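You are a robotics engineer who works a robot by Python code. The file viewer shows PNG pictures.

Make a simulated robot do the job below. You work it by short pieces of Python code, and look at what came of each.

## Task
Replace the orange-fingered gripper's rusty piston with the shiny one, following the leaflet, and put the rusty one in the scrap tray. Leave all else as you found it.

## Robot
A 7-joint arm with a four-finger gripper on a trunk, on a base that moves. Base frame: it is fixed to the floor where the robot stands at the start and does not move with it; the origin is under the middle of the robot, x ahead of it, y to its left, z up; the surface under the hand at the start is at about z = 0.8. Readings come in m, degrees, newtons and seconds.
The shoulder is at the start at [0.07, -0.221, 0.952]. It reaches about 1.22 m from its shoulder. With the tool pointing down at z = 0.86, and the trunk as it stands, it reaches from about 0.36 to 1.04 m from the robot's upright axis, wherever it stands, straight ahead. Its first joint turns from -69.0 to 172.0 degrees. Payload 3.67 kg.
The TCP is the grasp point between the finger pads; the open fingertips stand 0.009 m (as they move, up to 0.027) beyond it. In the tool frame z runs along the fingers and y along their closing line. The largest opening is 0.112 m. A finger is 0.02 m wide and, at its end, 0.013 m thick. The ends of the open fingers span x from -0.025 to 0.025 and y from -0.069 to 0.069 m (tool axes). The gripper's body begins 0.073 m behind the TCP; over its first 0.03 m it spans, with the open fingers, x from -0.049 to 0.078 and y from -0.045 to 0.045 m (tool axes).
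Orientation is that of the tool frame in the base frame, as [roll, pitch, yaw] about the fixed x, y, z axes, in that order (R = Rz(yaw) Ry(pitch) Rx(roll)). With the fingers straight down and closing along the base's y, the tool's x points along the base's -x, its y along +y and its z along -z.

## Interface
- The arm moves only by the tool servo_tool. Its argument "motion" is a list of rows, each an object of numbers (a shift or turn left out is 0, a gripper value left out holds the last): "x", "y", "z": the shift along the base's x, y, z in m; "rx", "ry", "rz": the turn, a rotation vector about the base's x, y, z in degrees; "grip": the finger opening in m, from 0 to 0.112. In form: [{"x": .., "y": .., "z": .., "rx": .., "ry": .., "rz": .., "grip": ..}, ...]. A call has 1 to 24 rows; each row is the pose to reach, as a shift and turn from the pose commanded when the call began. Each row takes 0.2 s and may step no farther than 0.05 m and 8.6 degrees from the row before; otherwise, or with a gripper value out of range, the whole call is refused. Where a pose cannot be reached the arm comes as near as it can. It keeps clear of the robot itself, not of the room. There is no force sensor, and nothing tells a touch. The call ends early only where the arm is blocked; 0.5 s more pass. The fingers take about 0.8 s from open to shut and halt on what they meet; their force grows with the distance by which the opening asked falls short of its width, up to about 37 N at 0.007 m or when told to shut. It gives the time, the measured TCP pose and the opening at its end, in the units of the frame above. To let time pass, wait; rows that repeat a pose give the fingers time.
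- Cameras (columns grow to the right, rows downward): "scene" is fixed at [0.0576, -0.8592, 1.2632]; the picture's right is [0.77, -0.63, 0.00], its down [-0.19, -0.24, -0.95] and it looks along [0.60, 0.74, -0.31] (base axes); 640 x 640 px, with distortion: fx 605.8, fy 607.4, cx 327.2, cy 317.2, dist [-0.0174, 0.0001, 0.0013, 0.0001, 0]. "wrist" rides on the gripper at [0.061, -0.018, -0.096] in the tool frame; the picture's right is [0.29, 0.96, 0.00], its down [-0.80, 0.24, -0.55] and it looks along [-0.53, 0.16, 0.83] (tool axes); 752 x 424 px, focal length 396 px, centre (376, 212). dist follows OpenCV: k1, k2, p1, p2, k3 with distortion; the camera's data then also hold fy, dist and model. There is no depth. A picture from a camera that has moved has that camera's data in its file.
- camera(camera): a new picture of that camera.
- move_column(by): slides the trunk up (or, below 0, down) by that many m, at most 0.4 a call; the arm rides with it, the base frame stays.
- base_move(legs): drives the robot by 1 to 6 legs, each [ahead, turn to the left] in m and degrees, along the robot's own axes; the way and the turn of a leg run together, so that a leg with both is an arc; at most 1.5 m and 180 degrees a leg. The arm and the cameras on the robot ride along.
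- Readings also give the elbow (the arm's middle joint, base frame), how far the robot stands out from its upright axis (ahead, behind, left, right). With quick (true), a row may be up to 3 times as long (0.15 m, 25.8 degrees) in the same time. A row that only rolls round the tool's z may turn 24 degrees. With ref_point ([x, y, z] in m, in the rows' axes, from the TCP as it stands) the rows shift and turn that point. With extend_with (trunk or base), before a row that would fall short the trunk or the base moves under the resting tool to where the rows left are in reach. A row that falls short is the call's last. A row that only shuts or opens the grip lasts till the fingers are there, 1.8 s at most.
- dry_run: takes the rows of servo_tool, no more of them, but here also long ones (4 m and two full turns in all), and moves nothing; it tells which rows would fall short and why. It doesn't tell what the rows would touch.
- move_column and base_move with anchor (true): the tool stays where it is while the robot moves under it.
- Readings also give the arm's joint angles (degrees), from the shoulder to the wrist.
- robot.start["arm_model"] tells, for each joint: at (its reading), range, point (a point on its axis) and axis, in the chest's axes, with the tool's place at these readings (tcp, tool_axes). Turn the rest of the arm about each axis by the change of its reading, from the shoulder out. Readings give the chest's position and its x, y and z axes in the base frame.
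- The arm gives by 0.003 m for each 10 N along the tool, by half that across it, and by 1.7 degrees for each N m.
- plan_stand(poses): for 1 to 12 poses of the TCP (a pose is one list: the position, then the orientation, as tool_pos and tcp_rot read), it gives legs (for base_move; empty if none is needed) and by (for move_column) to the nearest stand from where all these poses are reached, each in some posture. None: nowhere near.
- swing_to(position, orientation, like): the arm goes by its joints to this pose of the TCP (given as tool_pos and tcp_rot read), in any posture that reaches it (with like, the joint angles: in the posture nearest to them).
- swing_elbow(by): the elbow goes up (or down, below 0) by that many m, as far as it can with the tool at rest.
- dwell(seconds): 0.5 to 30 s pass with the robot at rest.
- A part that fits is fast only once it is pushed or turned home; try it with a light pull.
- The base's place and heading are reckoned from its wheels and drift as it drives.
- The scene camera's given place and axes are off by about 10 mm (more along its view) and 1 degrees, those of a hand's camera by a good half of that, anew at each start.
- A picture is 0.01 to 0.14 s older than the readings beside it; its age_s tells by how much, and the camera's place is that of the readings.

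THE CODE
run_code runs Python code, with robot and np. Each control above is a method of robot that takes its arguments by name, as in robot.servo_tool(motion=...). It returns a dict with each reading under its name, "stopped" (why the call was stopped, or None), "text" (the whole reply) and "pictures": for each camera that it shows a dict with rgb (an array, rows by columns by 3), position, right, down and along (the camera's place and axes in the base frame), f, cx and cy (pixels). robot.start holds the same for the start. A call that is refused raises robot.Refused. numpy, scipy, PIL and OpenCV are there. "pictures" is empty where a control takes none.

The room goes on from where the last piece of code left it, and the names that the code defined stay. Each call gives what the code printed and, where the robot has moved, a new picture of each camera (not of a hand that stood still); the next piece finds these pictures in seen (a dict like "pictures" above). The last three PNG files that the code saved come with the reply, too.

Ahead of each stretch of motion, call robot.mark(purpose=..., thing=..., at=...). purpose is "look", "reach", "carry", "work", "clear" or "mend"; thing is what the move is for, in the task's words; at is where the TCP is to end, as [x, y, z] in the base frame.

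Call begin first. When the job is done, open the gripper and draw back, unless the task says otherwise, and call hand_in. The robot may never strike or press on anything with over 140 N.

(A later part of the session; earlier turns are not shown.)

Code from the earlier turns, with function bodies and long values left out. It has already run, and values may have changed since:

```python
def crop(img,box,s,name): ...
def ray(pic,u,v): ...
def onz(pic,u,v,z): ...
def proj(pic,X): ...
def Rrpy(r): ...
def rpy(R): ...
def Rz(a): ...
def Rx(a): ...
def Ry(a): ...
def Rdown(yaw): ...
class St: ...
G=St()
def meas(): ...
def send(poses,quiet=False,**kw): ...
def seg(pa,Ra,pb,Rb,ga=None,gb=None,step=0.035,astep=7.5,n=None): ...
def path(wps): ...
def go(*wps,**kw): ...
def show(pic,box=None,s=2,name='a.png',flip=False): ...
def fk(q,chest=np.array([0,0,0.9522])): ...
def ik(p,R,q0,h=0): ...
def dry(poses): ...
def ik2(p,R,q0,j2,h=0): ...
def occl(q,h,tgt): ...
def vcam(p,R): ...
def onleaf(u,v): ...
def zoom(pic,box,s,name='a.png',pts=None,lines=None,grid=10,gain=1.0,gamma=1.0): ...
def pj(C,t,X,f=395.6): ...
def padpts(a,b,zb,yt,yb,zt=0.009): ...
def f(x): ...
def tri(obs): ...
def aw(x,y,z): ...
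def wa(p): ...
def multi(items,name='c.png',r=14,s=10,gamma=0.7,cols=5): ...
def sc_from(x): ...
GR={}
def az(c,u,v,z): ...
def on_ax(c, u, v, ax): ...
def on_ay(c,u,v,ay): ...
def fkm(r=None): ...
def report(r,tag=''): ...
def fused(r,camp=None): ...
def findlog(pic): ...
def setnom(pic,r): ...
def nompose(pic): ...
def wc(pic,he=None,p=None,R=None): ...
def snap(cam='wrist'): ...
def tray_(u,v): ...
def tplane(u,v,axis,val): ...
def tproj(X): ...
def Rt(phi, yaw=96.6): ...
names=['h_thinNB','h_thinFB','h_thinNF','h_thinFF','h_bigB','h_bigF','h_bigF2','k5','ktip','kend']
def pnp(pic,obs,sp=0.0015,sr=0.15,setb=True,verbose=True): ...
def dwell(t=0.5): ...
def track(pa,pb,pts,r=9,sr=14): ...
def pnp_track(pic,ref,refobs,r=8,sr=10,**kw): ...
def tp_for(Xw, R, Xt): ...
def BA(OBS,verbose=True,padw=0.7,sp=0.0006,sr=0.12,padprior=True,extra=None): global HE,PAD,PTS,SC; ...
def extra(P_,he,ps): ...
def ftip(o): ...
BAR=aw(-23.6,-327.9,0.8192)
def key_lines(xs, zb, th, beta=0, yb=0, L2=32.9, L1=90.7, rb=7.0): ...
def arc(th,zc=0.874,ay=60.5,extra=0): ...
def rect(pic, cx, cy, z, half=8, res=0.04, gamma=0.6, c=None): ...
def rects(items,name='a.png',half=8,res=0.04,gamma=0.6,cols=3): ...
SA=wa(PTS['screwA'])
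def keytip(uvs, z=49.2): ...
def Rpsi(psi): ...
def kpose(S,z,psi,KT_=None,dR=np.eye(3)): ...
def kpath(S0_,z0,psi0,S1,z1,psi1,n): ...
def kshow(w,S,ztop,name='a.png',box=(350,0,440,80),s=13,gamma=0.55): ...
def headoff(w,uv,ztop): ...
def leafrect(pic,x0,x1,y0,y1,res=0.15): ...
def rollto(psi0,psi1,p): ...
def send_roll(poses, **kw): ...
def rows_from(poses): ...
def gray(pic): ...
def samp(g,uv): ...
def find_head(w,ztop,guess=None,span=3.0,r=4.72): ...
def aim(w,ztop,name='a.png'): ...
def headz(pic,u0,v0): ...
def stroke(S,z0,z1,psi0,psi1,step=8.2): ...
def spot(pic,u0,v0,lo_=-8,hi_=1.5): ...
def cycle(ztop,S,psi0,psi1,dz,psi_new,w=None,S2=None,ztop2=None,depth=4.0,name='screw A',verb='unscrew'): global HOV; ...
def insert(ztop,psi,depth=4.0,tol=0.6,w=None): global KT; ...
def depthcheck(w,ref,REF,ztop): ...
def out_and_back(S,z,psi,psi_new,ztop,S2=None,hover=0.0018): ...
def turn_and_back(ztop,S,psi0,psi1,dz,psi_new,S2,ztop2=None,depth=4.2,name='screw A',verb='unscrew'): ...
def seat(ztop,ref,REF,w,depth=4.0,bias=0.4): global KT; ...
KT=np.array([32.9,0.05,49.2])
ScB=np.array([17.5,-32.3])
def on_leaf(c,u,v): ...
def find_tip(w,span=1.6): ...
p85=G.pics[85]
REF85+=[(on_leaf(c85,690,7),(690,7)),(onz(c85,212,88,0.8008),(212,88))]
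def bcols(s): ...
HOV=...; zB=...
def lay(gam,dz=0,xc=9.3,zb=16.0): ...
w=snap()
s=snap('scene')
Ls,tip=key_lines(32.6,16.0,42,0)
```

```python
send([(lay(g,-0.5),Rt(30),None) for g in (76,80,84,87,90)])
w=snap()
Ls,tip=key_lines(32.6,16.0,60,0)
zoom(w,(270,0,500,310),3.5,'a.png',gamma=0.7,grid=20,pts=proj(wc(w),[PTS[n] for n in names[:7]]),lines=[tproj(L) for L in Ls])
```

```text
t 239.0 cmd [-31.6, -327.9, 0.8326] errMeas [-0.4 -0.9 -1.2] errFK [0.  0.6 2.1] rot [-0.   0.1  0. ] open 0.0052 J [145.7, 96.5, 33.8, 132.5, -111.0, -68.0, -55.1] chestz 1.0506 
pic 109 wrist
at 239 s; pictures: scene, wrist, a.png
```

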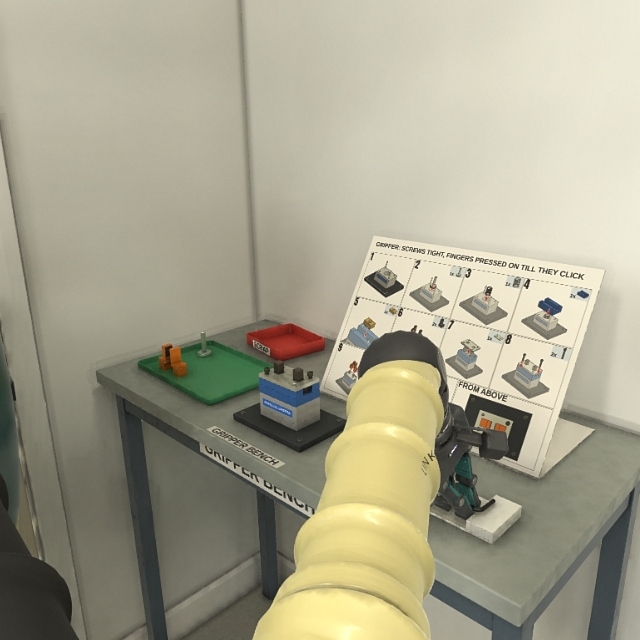

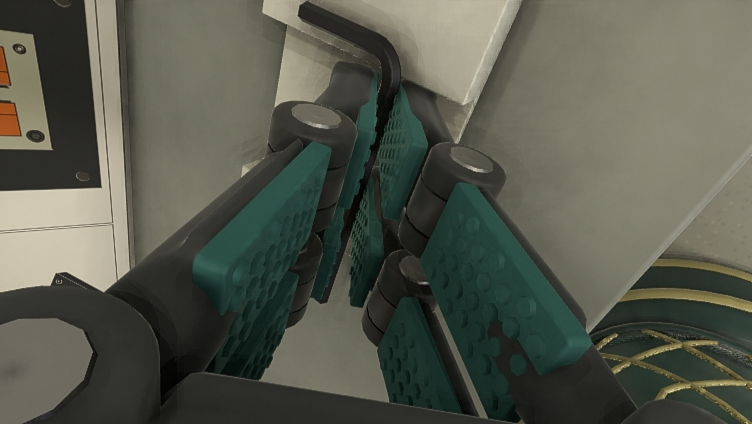

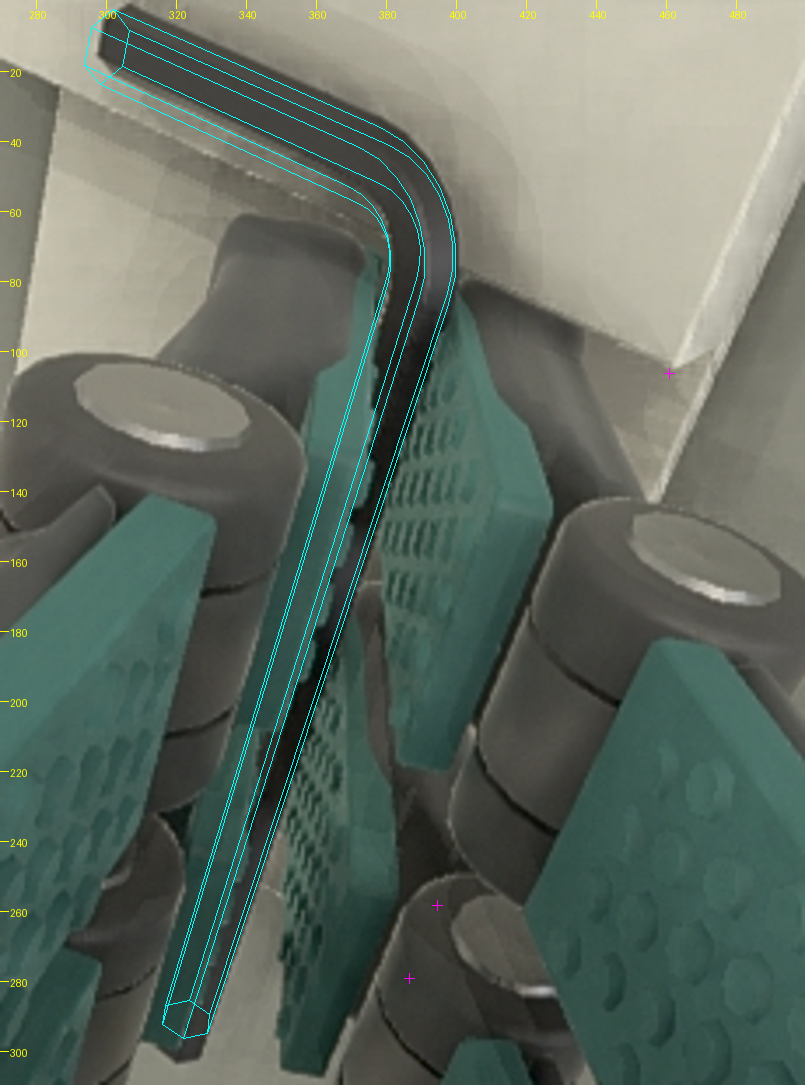

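```python
robot.mark(purpose='clear',thing='hex key',at=tp_for(BAR,Rt(30),[0,0,45]).tolist())
go(dict(g=0.012,n=1),dict(p=tp_for(BAR,Rt(30),[0,0,38]),n=3))
wk=snap()
RSA=Rpsi(135); HX=np.array([19.0,0,0])
def gp(ax,ay,z,R,X):  # TCP for tool point X(mm, z ignored) above (ax,ay), TCP height z
    p=aw(ax,ay,0)-R@np.array([X[0],X[1],0])/1000; p[2]=z; return p
robot.mark(purpose='reach',thing='screw A',at=gp(SA[0],SA[1],0.913,RSA,HX).tolist())
go(dict(p=aw(-45,-290,0.915),R=Rt(24),step=0.035),dict(p=aw(-35,-60,0.96),R=Rpsi(115),step=0.04,g=0.02),dict(p=gp(SA[0],SA[1],0.948,RSA,HX),R=RSA,step=0.03),dict(p=gp(SA[0],SA[1],0.927,RSA,HX),step=0.006))
w=snap(); s=snap('scene')
h,sc=find_head(w,0.8935,guess=(19,0)); print(h,sc)
an=np.radians(np.arange(0,360,30))
zoom(w,(320,20,450,150),8,'a.png',gamma=0.6,pts=tproj(h+4.72*np.c_[np.cos(an),np.sin(an),0*an])); zoom(wk,(270,0,500,310),3,'b.png',gamma=0.7,grid=20)
```

```text
t 240.4 cmd [-42.6, -327.9, 0.8521] errMeas [ 1.4 -1.   0.4] errFK [1.1 1.1 1.5] rot [-0.   0.1  0.1] open 0.012 J [145.2, 98.0, 37.6, 133.6, -109.2, -71.1, -56.2] chestz 1.0511 
pic 110 wrist
 t 244.1 cmd [-31.0283, 45.4383, 0.927] errMeas [ 0.4  0.1 -1.8] errFK [ 0.   0.9 -0.9] rot [-0.1  0.  -0.3] open 0.0202 J [131.4, 37.5, 56.6, 129.2, -67.1, -67.0, -63.9] chestz 1.0529 
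pic 111 wrist
pic 112 scene
[19.9    -0.45   32.8219] 0.2941369223226681
at 244 s; pictures: scene, wrist, a.png, b.png
```

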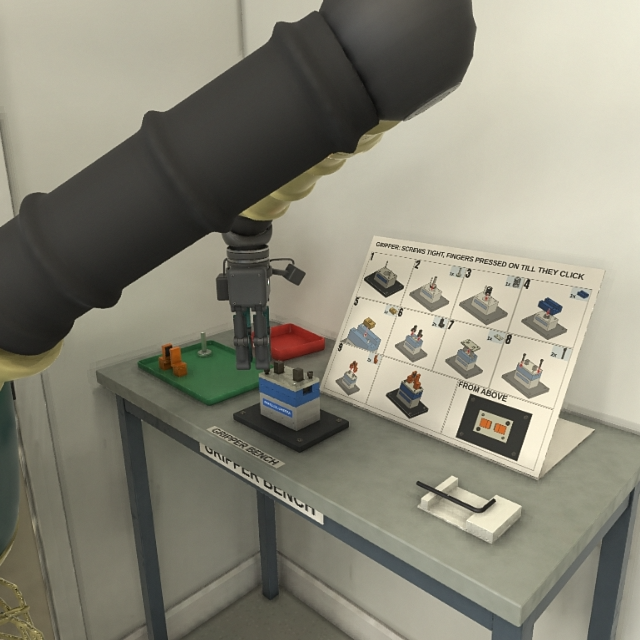

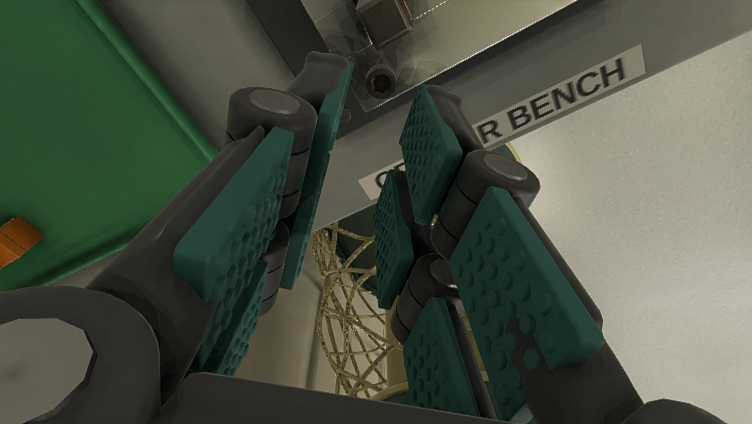

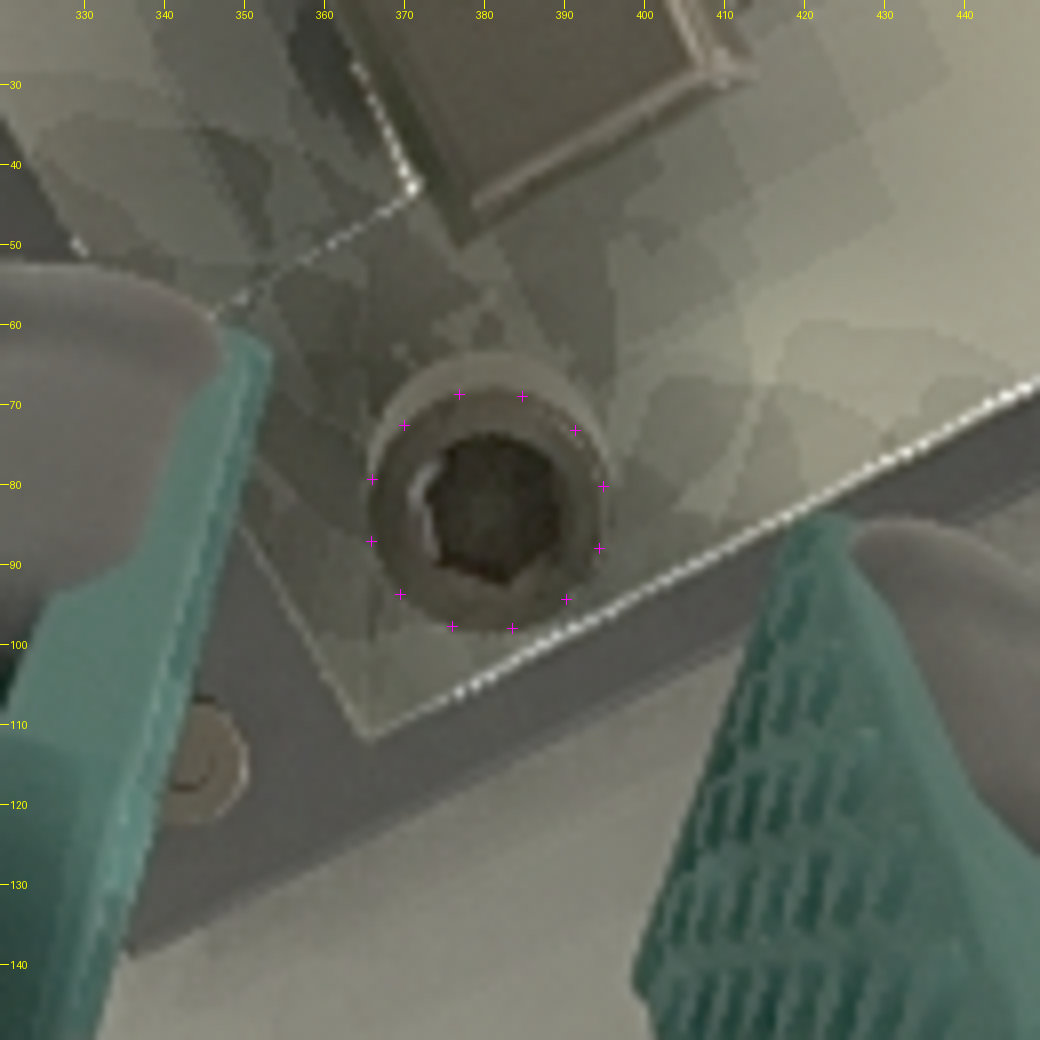

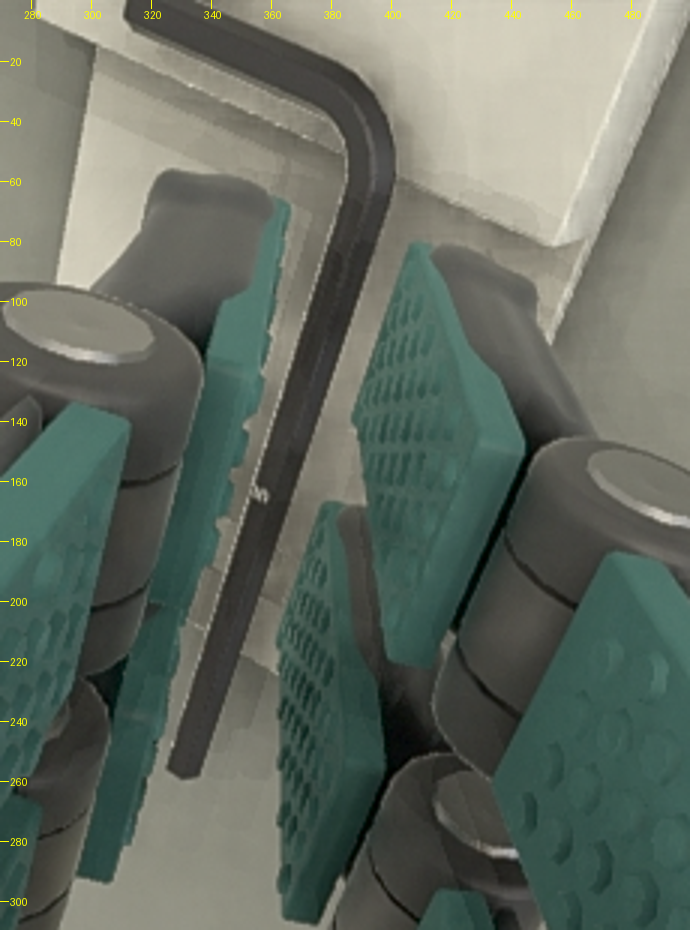

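```python
import inspect
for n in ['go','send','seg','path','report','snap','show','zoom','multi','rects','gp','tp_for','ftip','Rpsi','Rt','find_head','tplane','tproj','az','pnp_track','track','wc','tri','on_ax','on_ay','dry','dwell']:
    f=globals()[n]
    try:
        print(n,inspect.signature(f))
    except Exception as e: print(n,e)
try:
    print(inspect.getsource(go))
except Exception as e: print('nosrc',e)
print(G.p, wa(G.p), len(G.pics))
print({k:v for k,v in G.last.items() if k not in('pictures',)})
w=snap('wrist'); s=snap('scene')
print(type(w), w.keys() if isinstance(w,dict) else w)
```

```text
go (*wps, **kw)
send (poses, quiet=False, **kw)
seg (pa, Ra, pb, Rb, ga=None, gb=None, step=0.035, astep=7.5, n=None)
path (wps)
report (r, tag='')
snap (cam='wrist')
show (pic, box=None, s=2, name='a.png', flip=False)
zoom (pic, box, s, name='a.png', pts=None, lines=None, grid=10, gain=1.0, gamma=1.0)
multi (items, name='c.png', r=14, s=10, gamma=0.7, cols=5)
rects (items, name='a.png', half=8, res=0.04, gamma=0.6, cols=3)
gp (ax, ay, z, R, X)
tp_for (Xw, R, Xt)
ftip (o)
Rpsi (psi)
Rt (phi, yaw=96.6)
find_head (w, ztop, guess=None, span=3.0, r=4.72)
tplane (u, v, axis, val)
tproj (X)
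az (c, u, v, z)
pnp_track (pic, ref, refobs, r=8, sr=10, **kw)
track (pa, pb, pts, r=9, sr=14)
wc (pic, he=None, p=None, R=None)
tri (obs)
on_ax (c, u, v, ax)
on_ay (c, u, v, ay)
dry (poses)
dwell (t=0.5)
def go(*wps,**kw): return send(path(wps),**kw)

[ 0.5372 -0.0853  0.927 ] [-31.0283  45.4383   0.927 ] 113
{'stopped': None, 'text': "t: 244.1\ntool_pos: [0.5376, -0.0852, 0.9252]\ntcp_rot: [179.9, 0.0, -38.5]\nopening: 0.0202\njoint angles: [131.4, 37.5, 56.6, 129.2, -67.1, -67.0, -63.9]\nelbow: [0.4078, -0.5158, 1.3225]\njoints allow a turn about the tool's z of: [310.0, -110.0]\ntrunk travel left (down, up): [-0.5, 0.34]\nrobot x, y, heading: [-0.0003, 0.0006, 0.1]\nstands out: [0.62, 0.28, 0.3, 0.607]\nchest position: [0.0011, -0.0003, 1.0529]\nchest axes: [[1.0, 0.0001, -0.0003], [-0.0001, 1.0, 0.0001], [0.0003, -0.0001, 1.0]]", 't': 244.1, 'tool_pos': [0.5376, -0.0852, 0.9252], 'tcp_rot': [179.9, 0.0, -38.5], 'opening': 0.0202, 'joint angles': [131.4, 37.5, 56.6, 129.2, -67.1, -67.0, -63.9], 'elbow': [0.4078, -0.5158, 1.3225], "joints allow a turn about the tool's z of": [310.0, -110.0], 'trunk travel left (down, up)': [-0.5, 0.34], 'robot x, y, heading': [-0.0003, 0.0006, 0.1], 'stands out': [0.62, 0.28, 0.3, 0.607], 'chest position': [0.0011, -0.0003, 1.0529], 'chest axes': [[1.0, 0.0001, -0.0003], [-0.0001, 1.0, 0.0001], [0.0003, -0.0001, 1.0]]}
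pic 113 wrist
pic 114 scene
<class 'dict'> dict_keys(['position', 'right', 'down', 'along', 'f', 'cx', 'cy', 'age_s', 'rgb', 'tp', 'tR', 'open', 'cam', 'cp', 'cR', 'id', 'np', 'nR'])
at 244 s; pictures: none, as the robot has not moved
```

```python
show(G.pics[113],None,2,'a.png'); show(G.pics[114],None,2,'b.png')
```

```text
at 244 s; pictures: a.png, b.png
```

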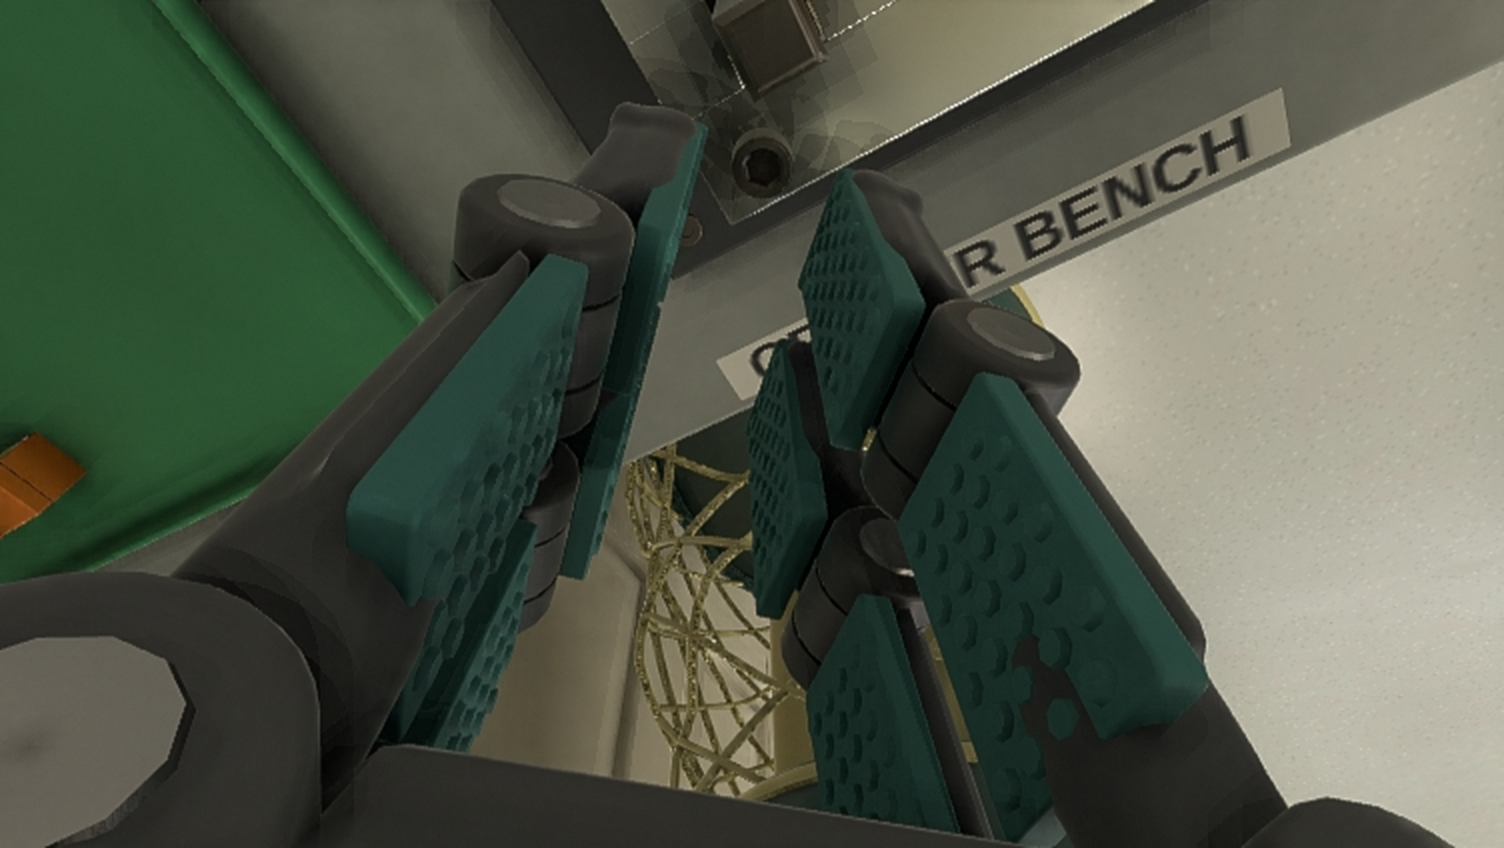

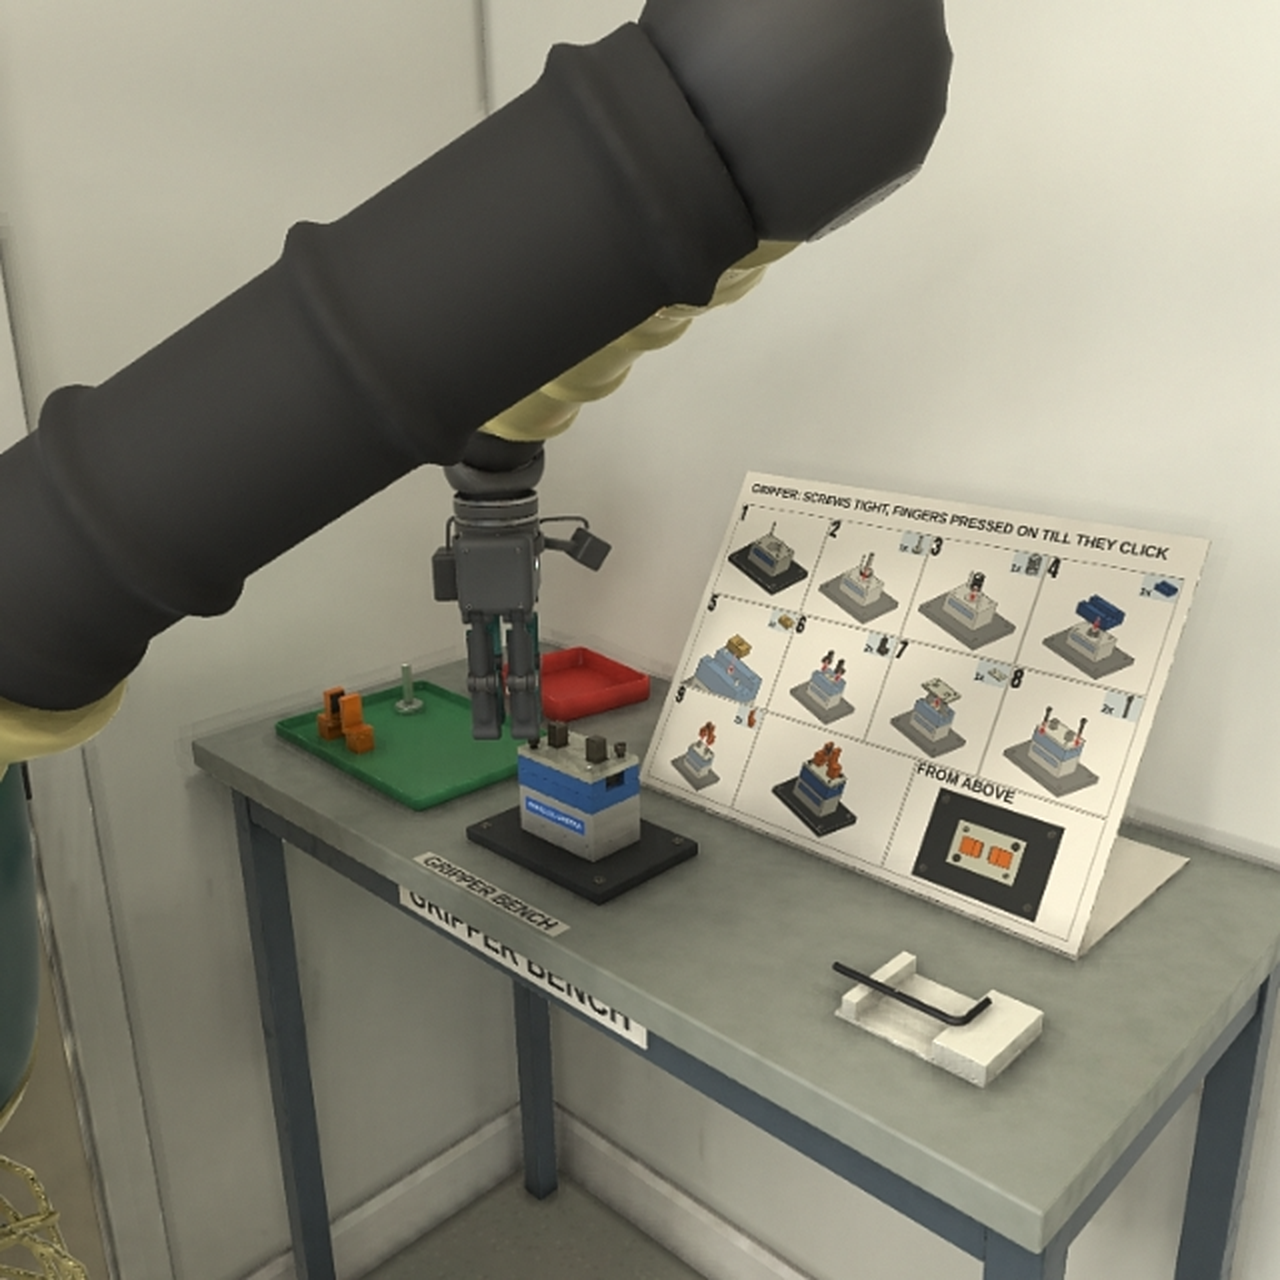

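```python
tx=RSA[:,0]; ty=RSA[:,1]
p=G.p+tx*0.0006-ty*0.0003; p[2]=0.9128
robot.mark(purpose='reach',thing='screw A',at=p.tolist())
go(dict(p=p+[0,0,0.004],R=RSA,step=0.012),dict(p=p,n=1))
w=snap('wrist'); print(find_head(w,0.8935,guess=(19,0)))
show(w,(226,0,526,200),4,'a.png')
```

```text
 t 244.7 cmd [-30.3919, 45.2262, 0.9128] errMeas [-0.8 -0.6 -0.6] errFK [-0.4  0.5  0.4] rot [-0.1 -0.  -0.3] open 0.0202 J [130.7, 37.2, 55.7, 129.5, -68.4, -65.9, -63.4] chestz 1.0529 
pic 115 wrist
(array([19.2   , -0.85  , 19.2541]), np.float64(0.19893894265972697))
at 245 s; pictures: scene, wrist, a.png
```

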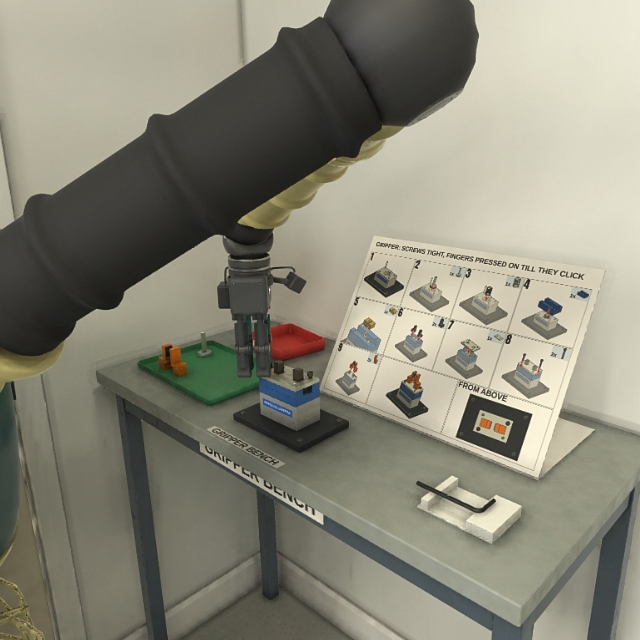

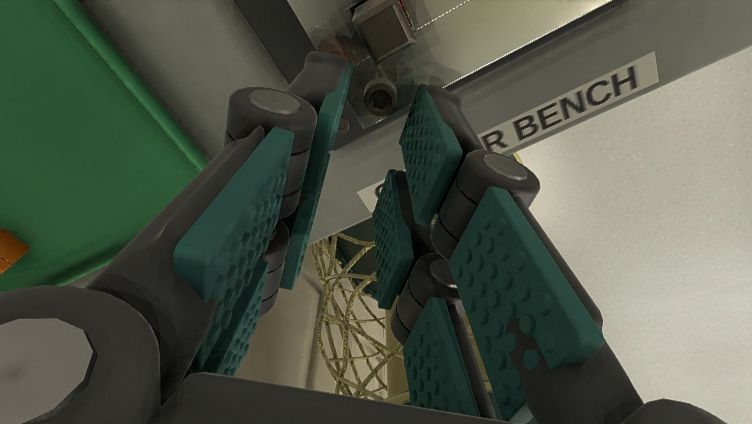

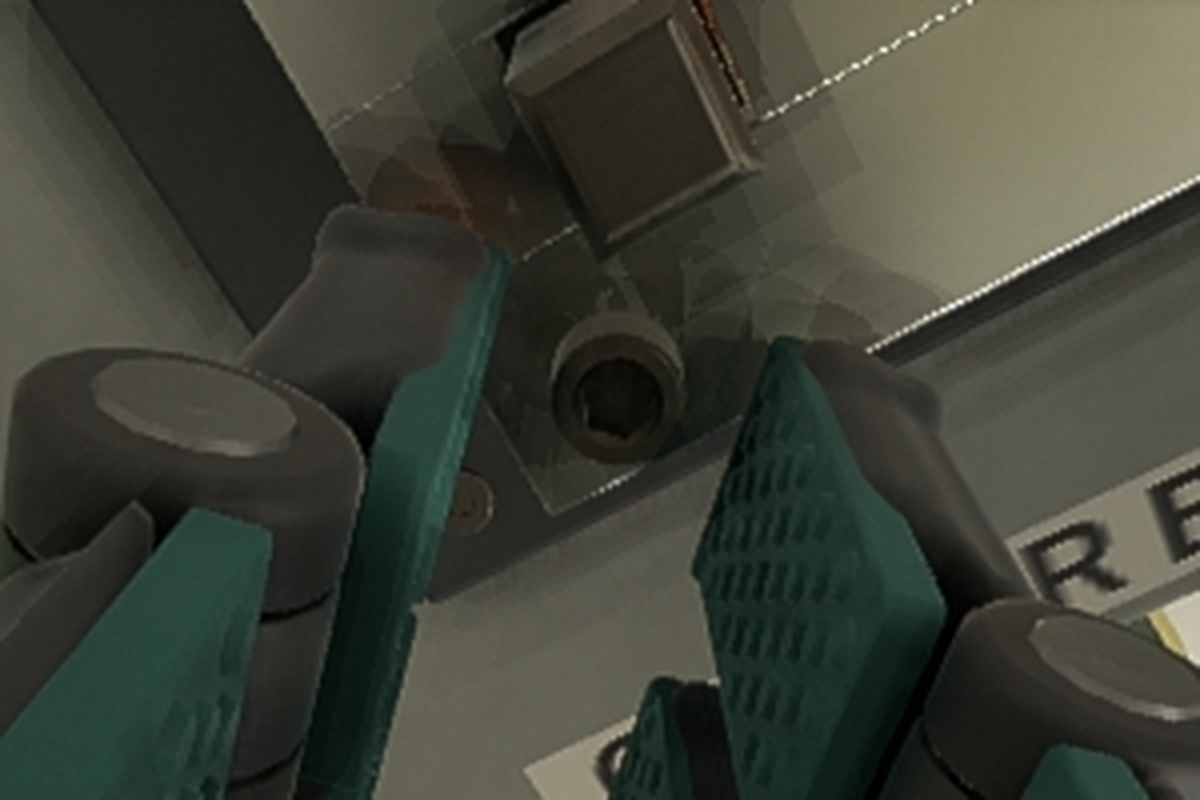

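```python
p=G.p-ty*0.0004
GR['sA']=p.copy()
go(dict(p=p,g=0.0,n=1)); 
w1=snap('wrist'); print(find_head(w1,0.8935,guess=(19,0)))
robot.mark(purpose='carry',thing='screw A',at=aw(40,375,0.87).tolist())
go(dict(p=p+[0,0,0.010],step=0.005))
w=snap('wrist'); print(find_head(w,w['np'][2]-0.0193,guess=(19,0)))
show(w1,(226,0,526,200),4,'a.png');show(w,(226,0,526,200),4,'b.png')
s=snap('scene'); zoom(s,(230,330,330,410),10,'c.png',gamma=0.7)
```

```text
t 245.5 cmd [-30.109, 45.509, 0.9128] errMeas [-1.2 -1.2 -0.8] errFK [-1.2  0.5  0.1] rot [-0.  -0.1 -0.2] open 0.01 J [130.7, 37.2, 55.7, 129.6, -68.5, -65.8, -63.4] chestz 1.0529 
pic 116 wrist
(array([19.15  ,  0.05  , 19.1272]), np.float64(0.27115865545737927))
 t 246.3 cmd [-30.109, 45.509, 0.9228] errMeas [-0.9  0.7  1. ] errFK [-0.8  1.2  0.9] rot [-0.  -0.1 -0.2] open 0.01 J [131.5, 37.3, 56.2, 129.3, -67.3, -66.5, -63.9] chestz 1.0529 
pic 117 wrist
(array([19.15,  0.1 , 19.3 ]), np.float64(0.28718662447888027))
pic 118 scene
at 246 s; pictures: scene, wrist, a.png, b.png, c.png
```

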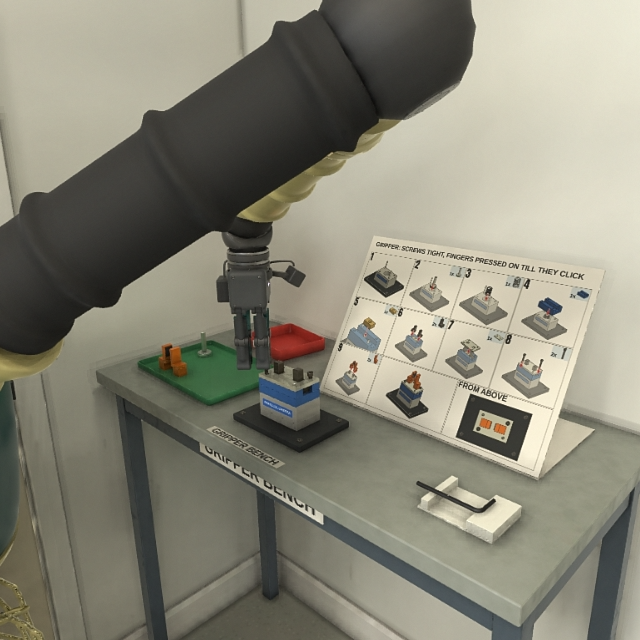

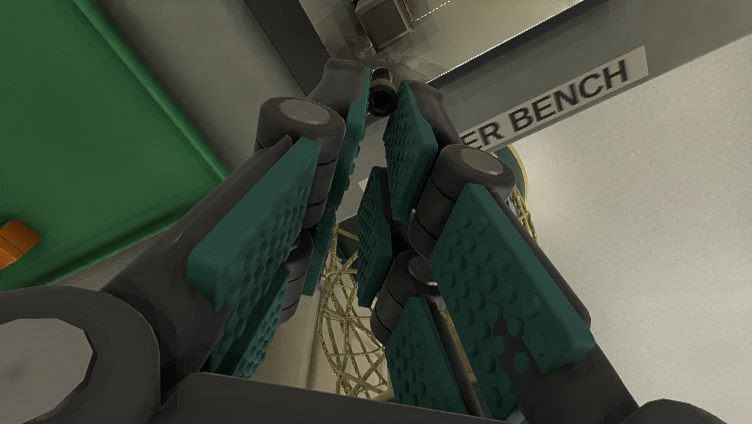

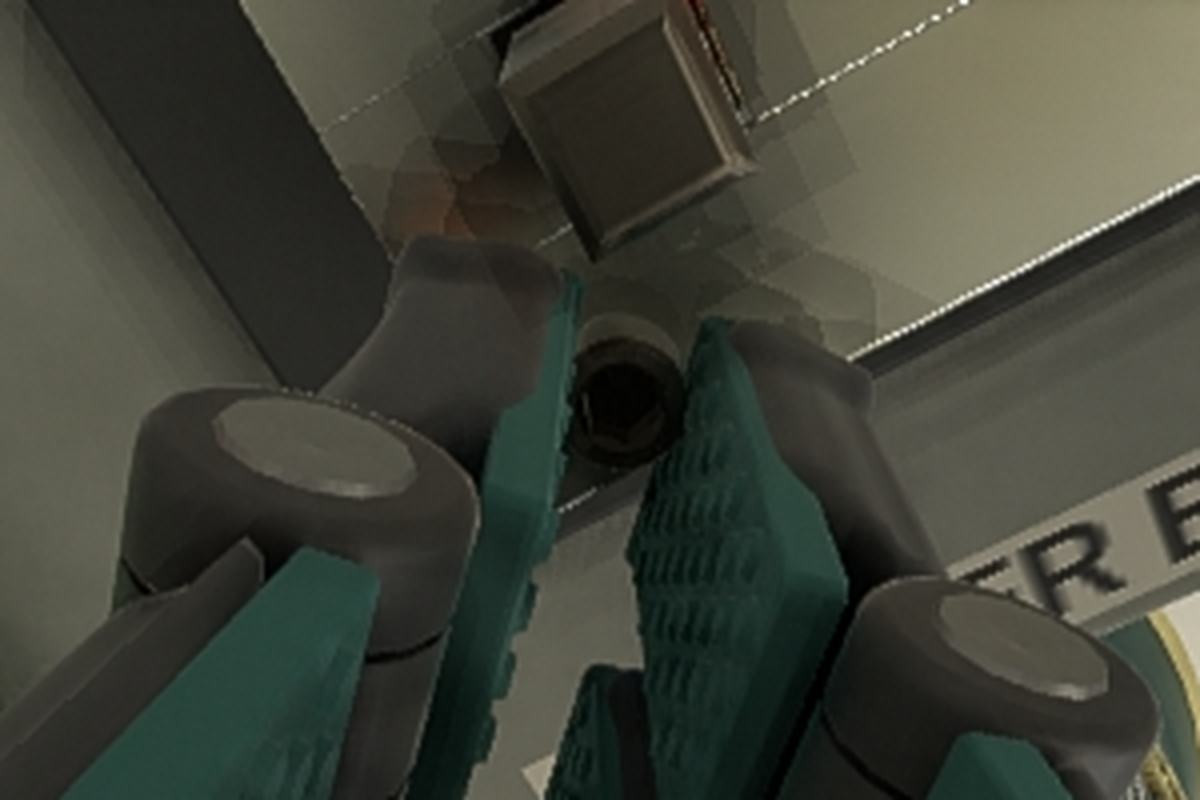

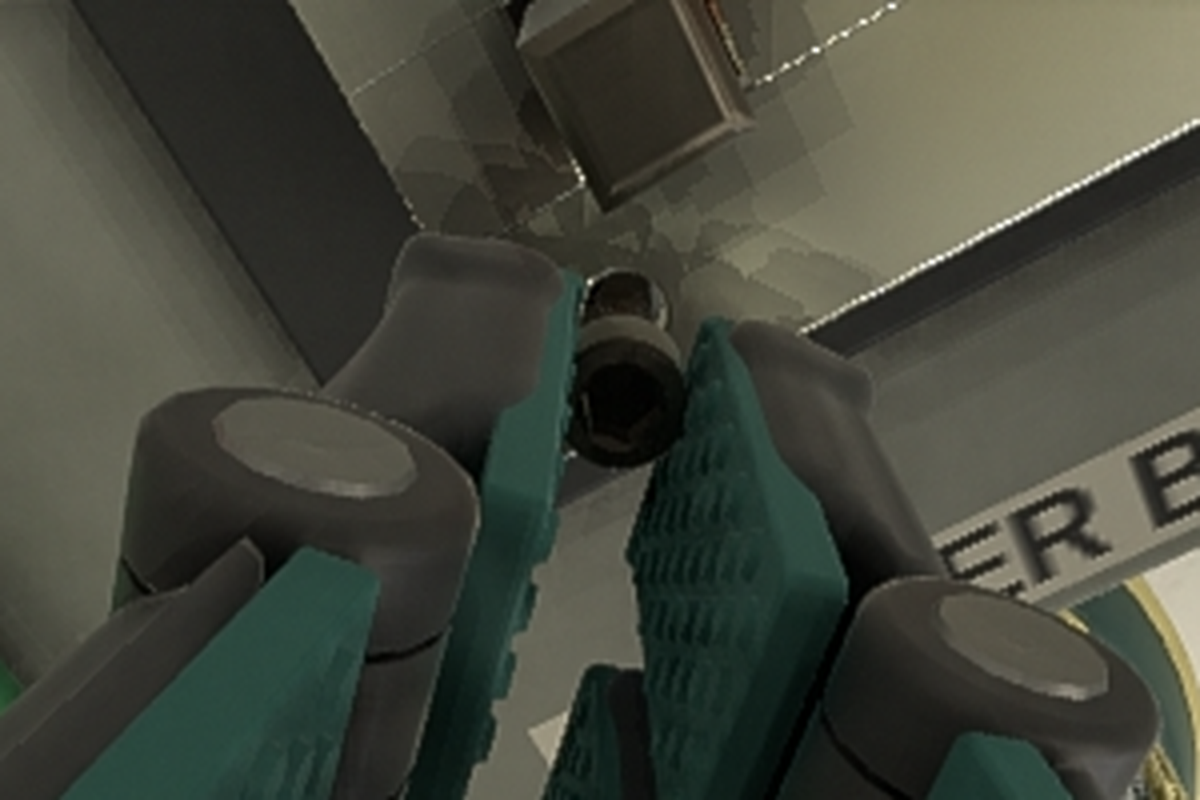

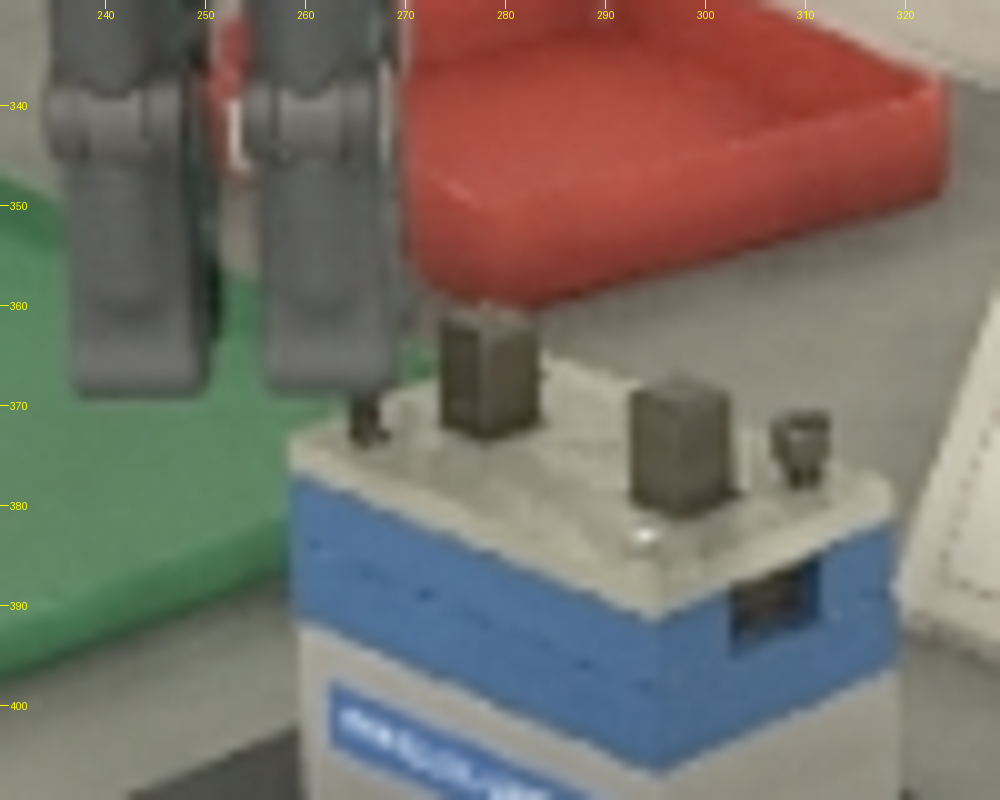

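```python
go(dict(p=GR['sA']+[0,0,0.048],step=0.012))
w=snap('wrist'); print(find_head(w,w['np'][2]-0.0193,guess=(19,0)))
show(w,(226,0,526,200),4,'b.png')
s=snap('scene'); zoom(s,(230,310,330,390),10,'c.png',gamma=0.7)
```

```text
t 247.4 cmd [-30.109, 45.509, 0.9608] errMeas [-0.6 -0.8  0.3] errFK [-0.9  0.6  0.4] rot [ 0.1 -0.  -0.2] open 0.01 J [133.8, 38.2, 58.3, 128.2, -63.5, -69.5, -65.8] chestz 1.0532 
pic 119 wrist
(array([19.25,  0.05, 19.3 ]), np.float64(0.2924941018464835))
pic 120 scene
at 247 s; pictures: scene, wrist, b.png, c.png
```

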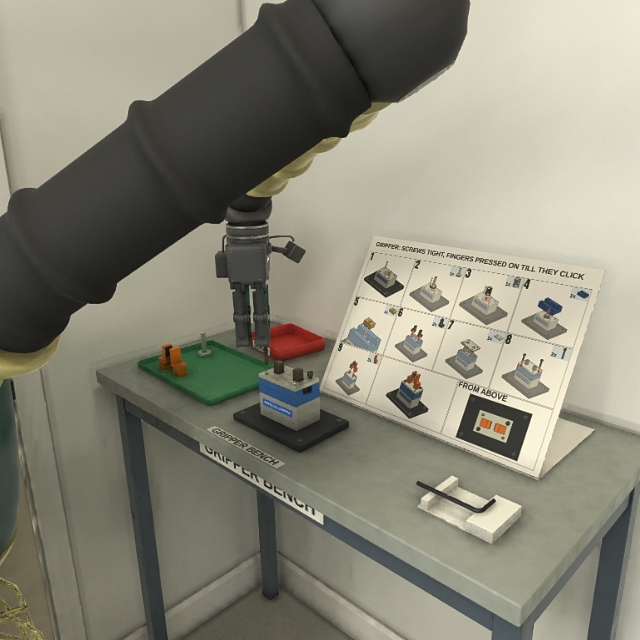

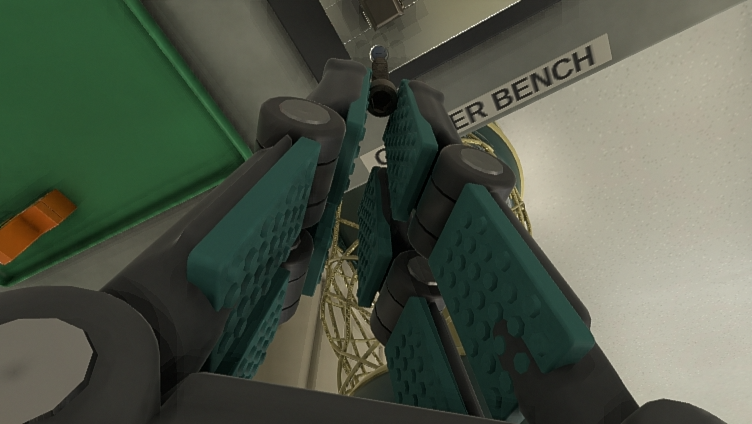

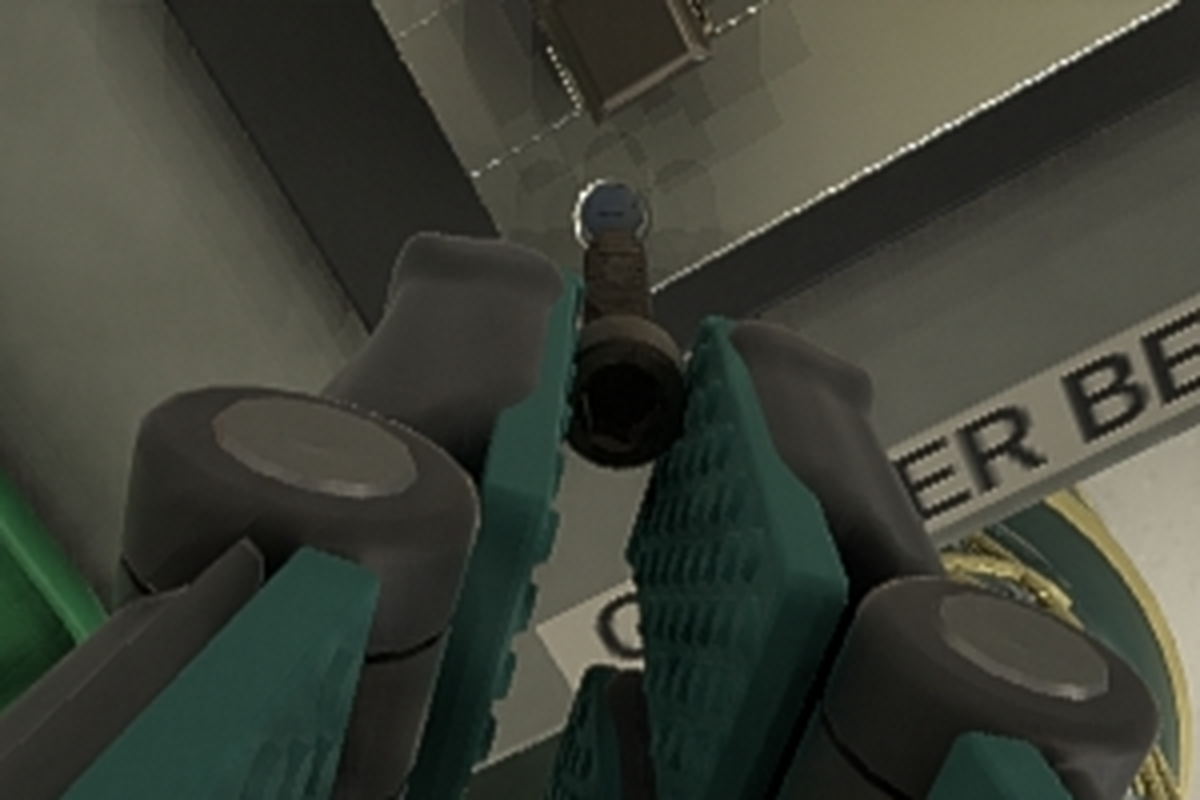

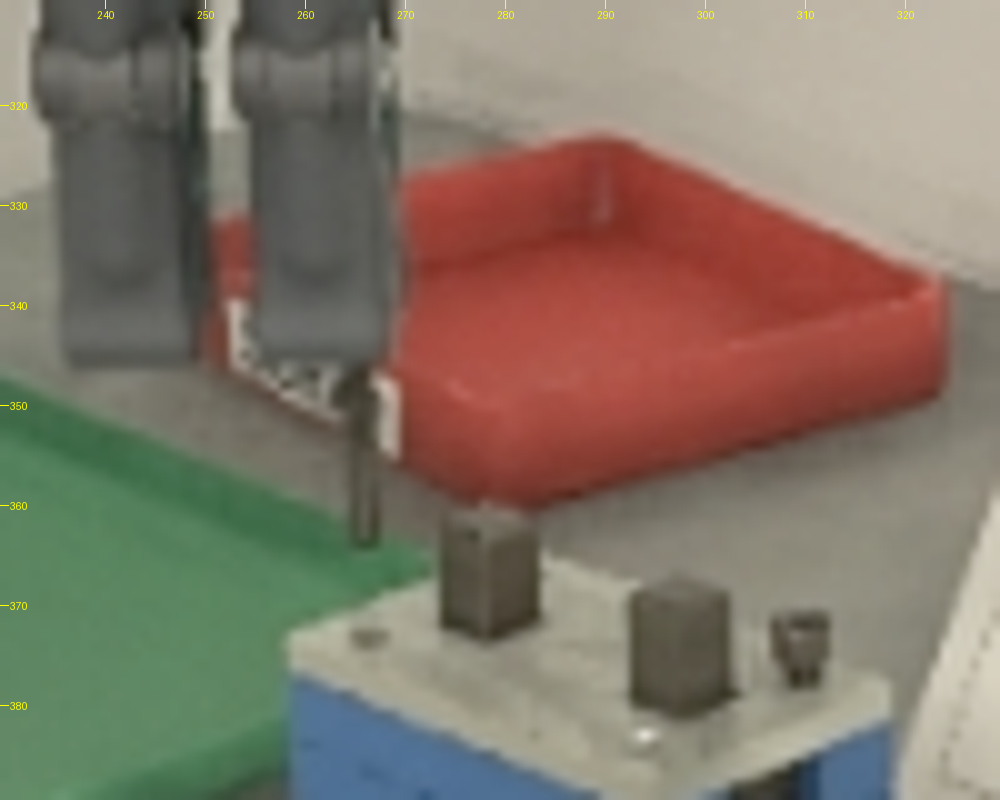

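```python
ws=[snap('wrist') for i in range(6)]; ss=[snap('scene') for i in range(8)]
def avg(ps):
    q=dict(ps[0]); q['rgb']=np.mean([np.asarray(p['rgb']).astype(float) for p in ps],0); return q
wA=avg(ws); sA_=avg(ss)
an=np.radians(np.arange(0,361,10))
L=[tproj(np.c_[19.2+3*np.cos(an),0.05+3*np.sin(an),0*an+z]) for z in (61,)]
zoom(wA,(355,35,405,100),16,'a.png',gamma=0.55)
zoom(wA,(355,35,405,100),16,'b.png',gamma=0.55,lines=L)
zoom(sA_,(250,340,285,380),24,'c.png',gamma=0.7,grid=5)
```

```text
pic 121 wrist
pic 122 wrist
pic 123 wrist
pic 124 wrist
pic 125 wrist
pic 126 wrist
pic 127 scene
pic 128 scene
pic 129 scene
pic 130 scene
pic 131 scene
pic 132 scene
pic 133 scene
pic 134 scene
at 247 s; pictures: a.png, b.png, c.png
```

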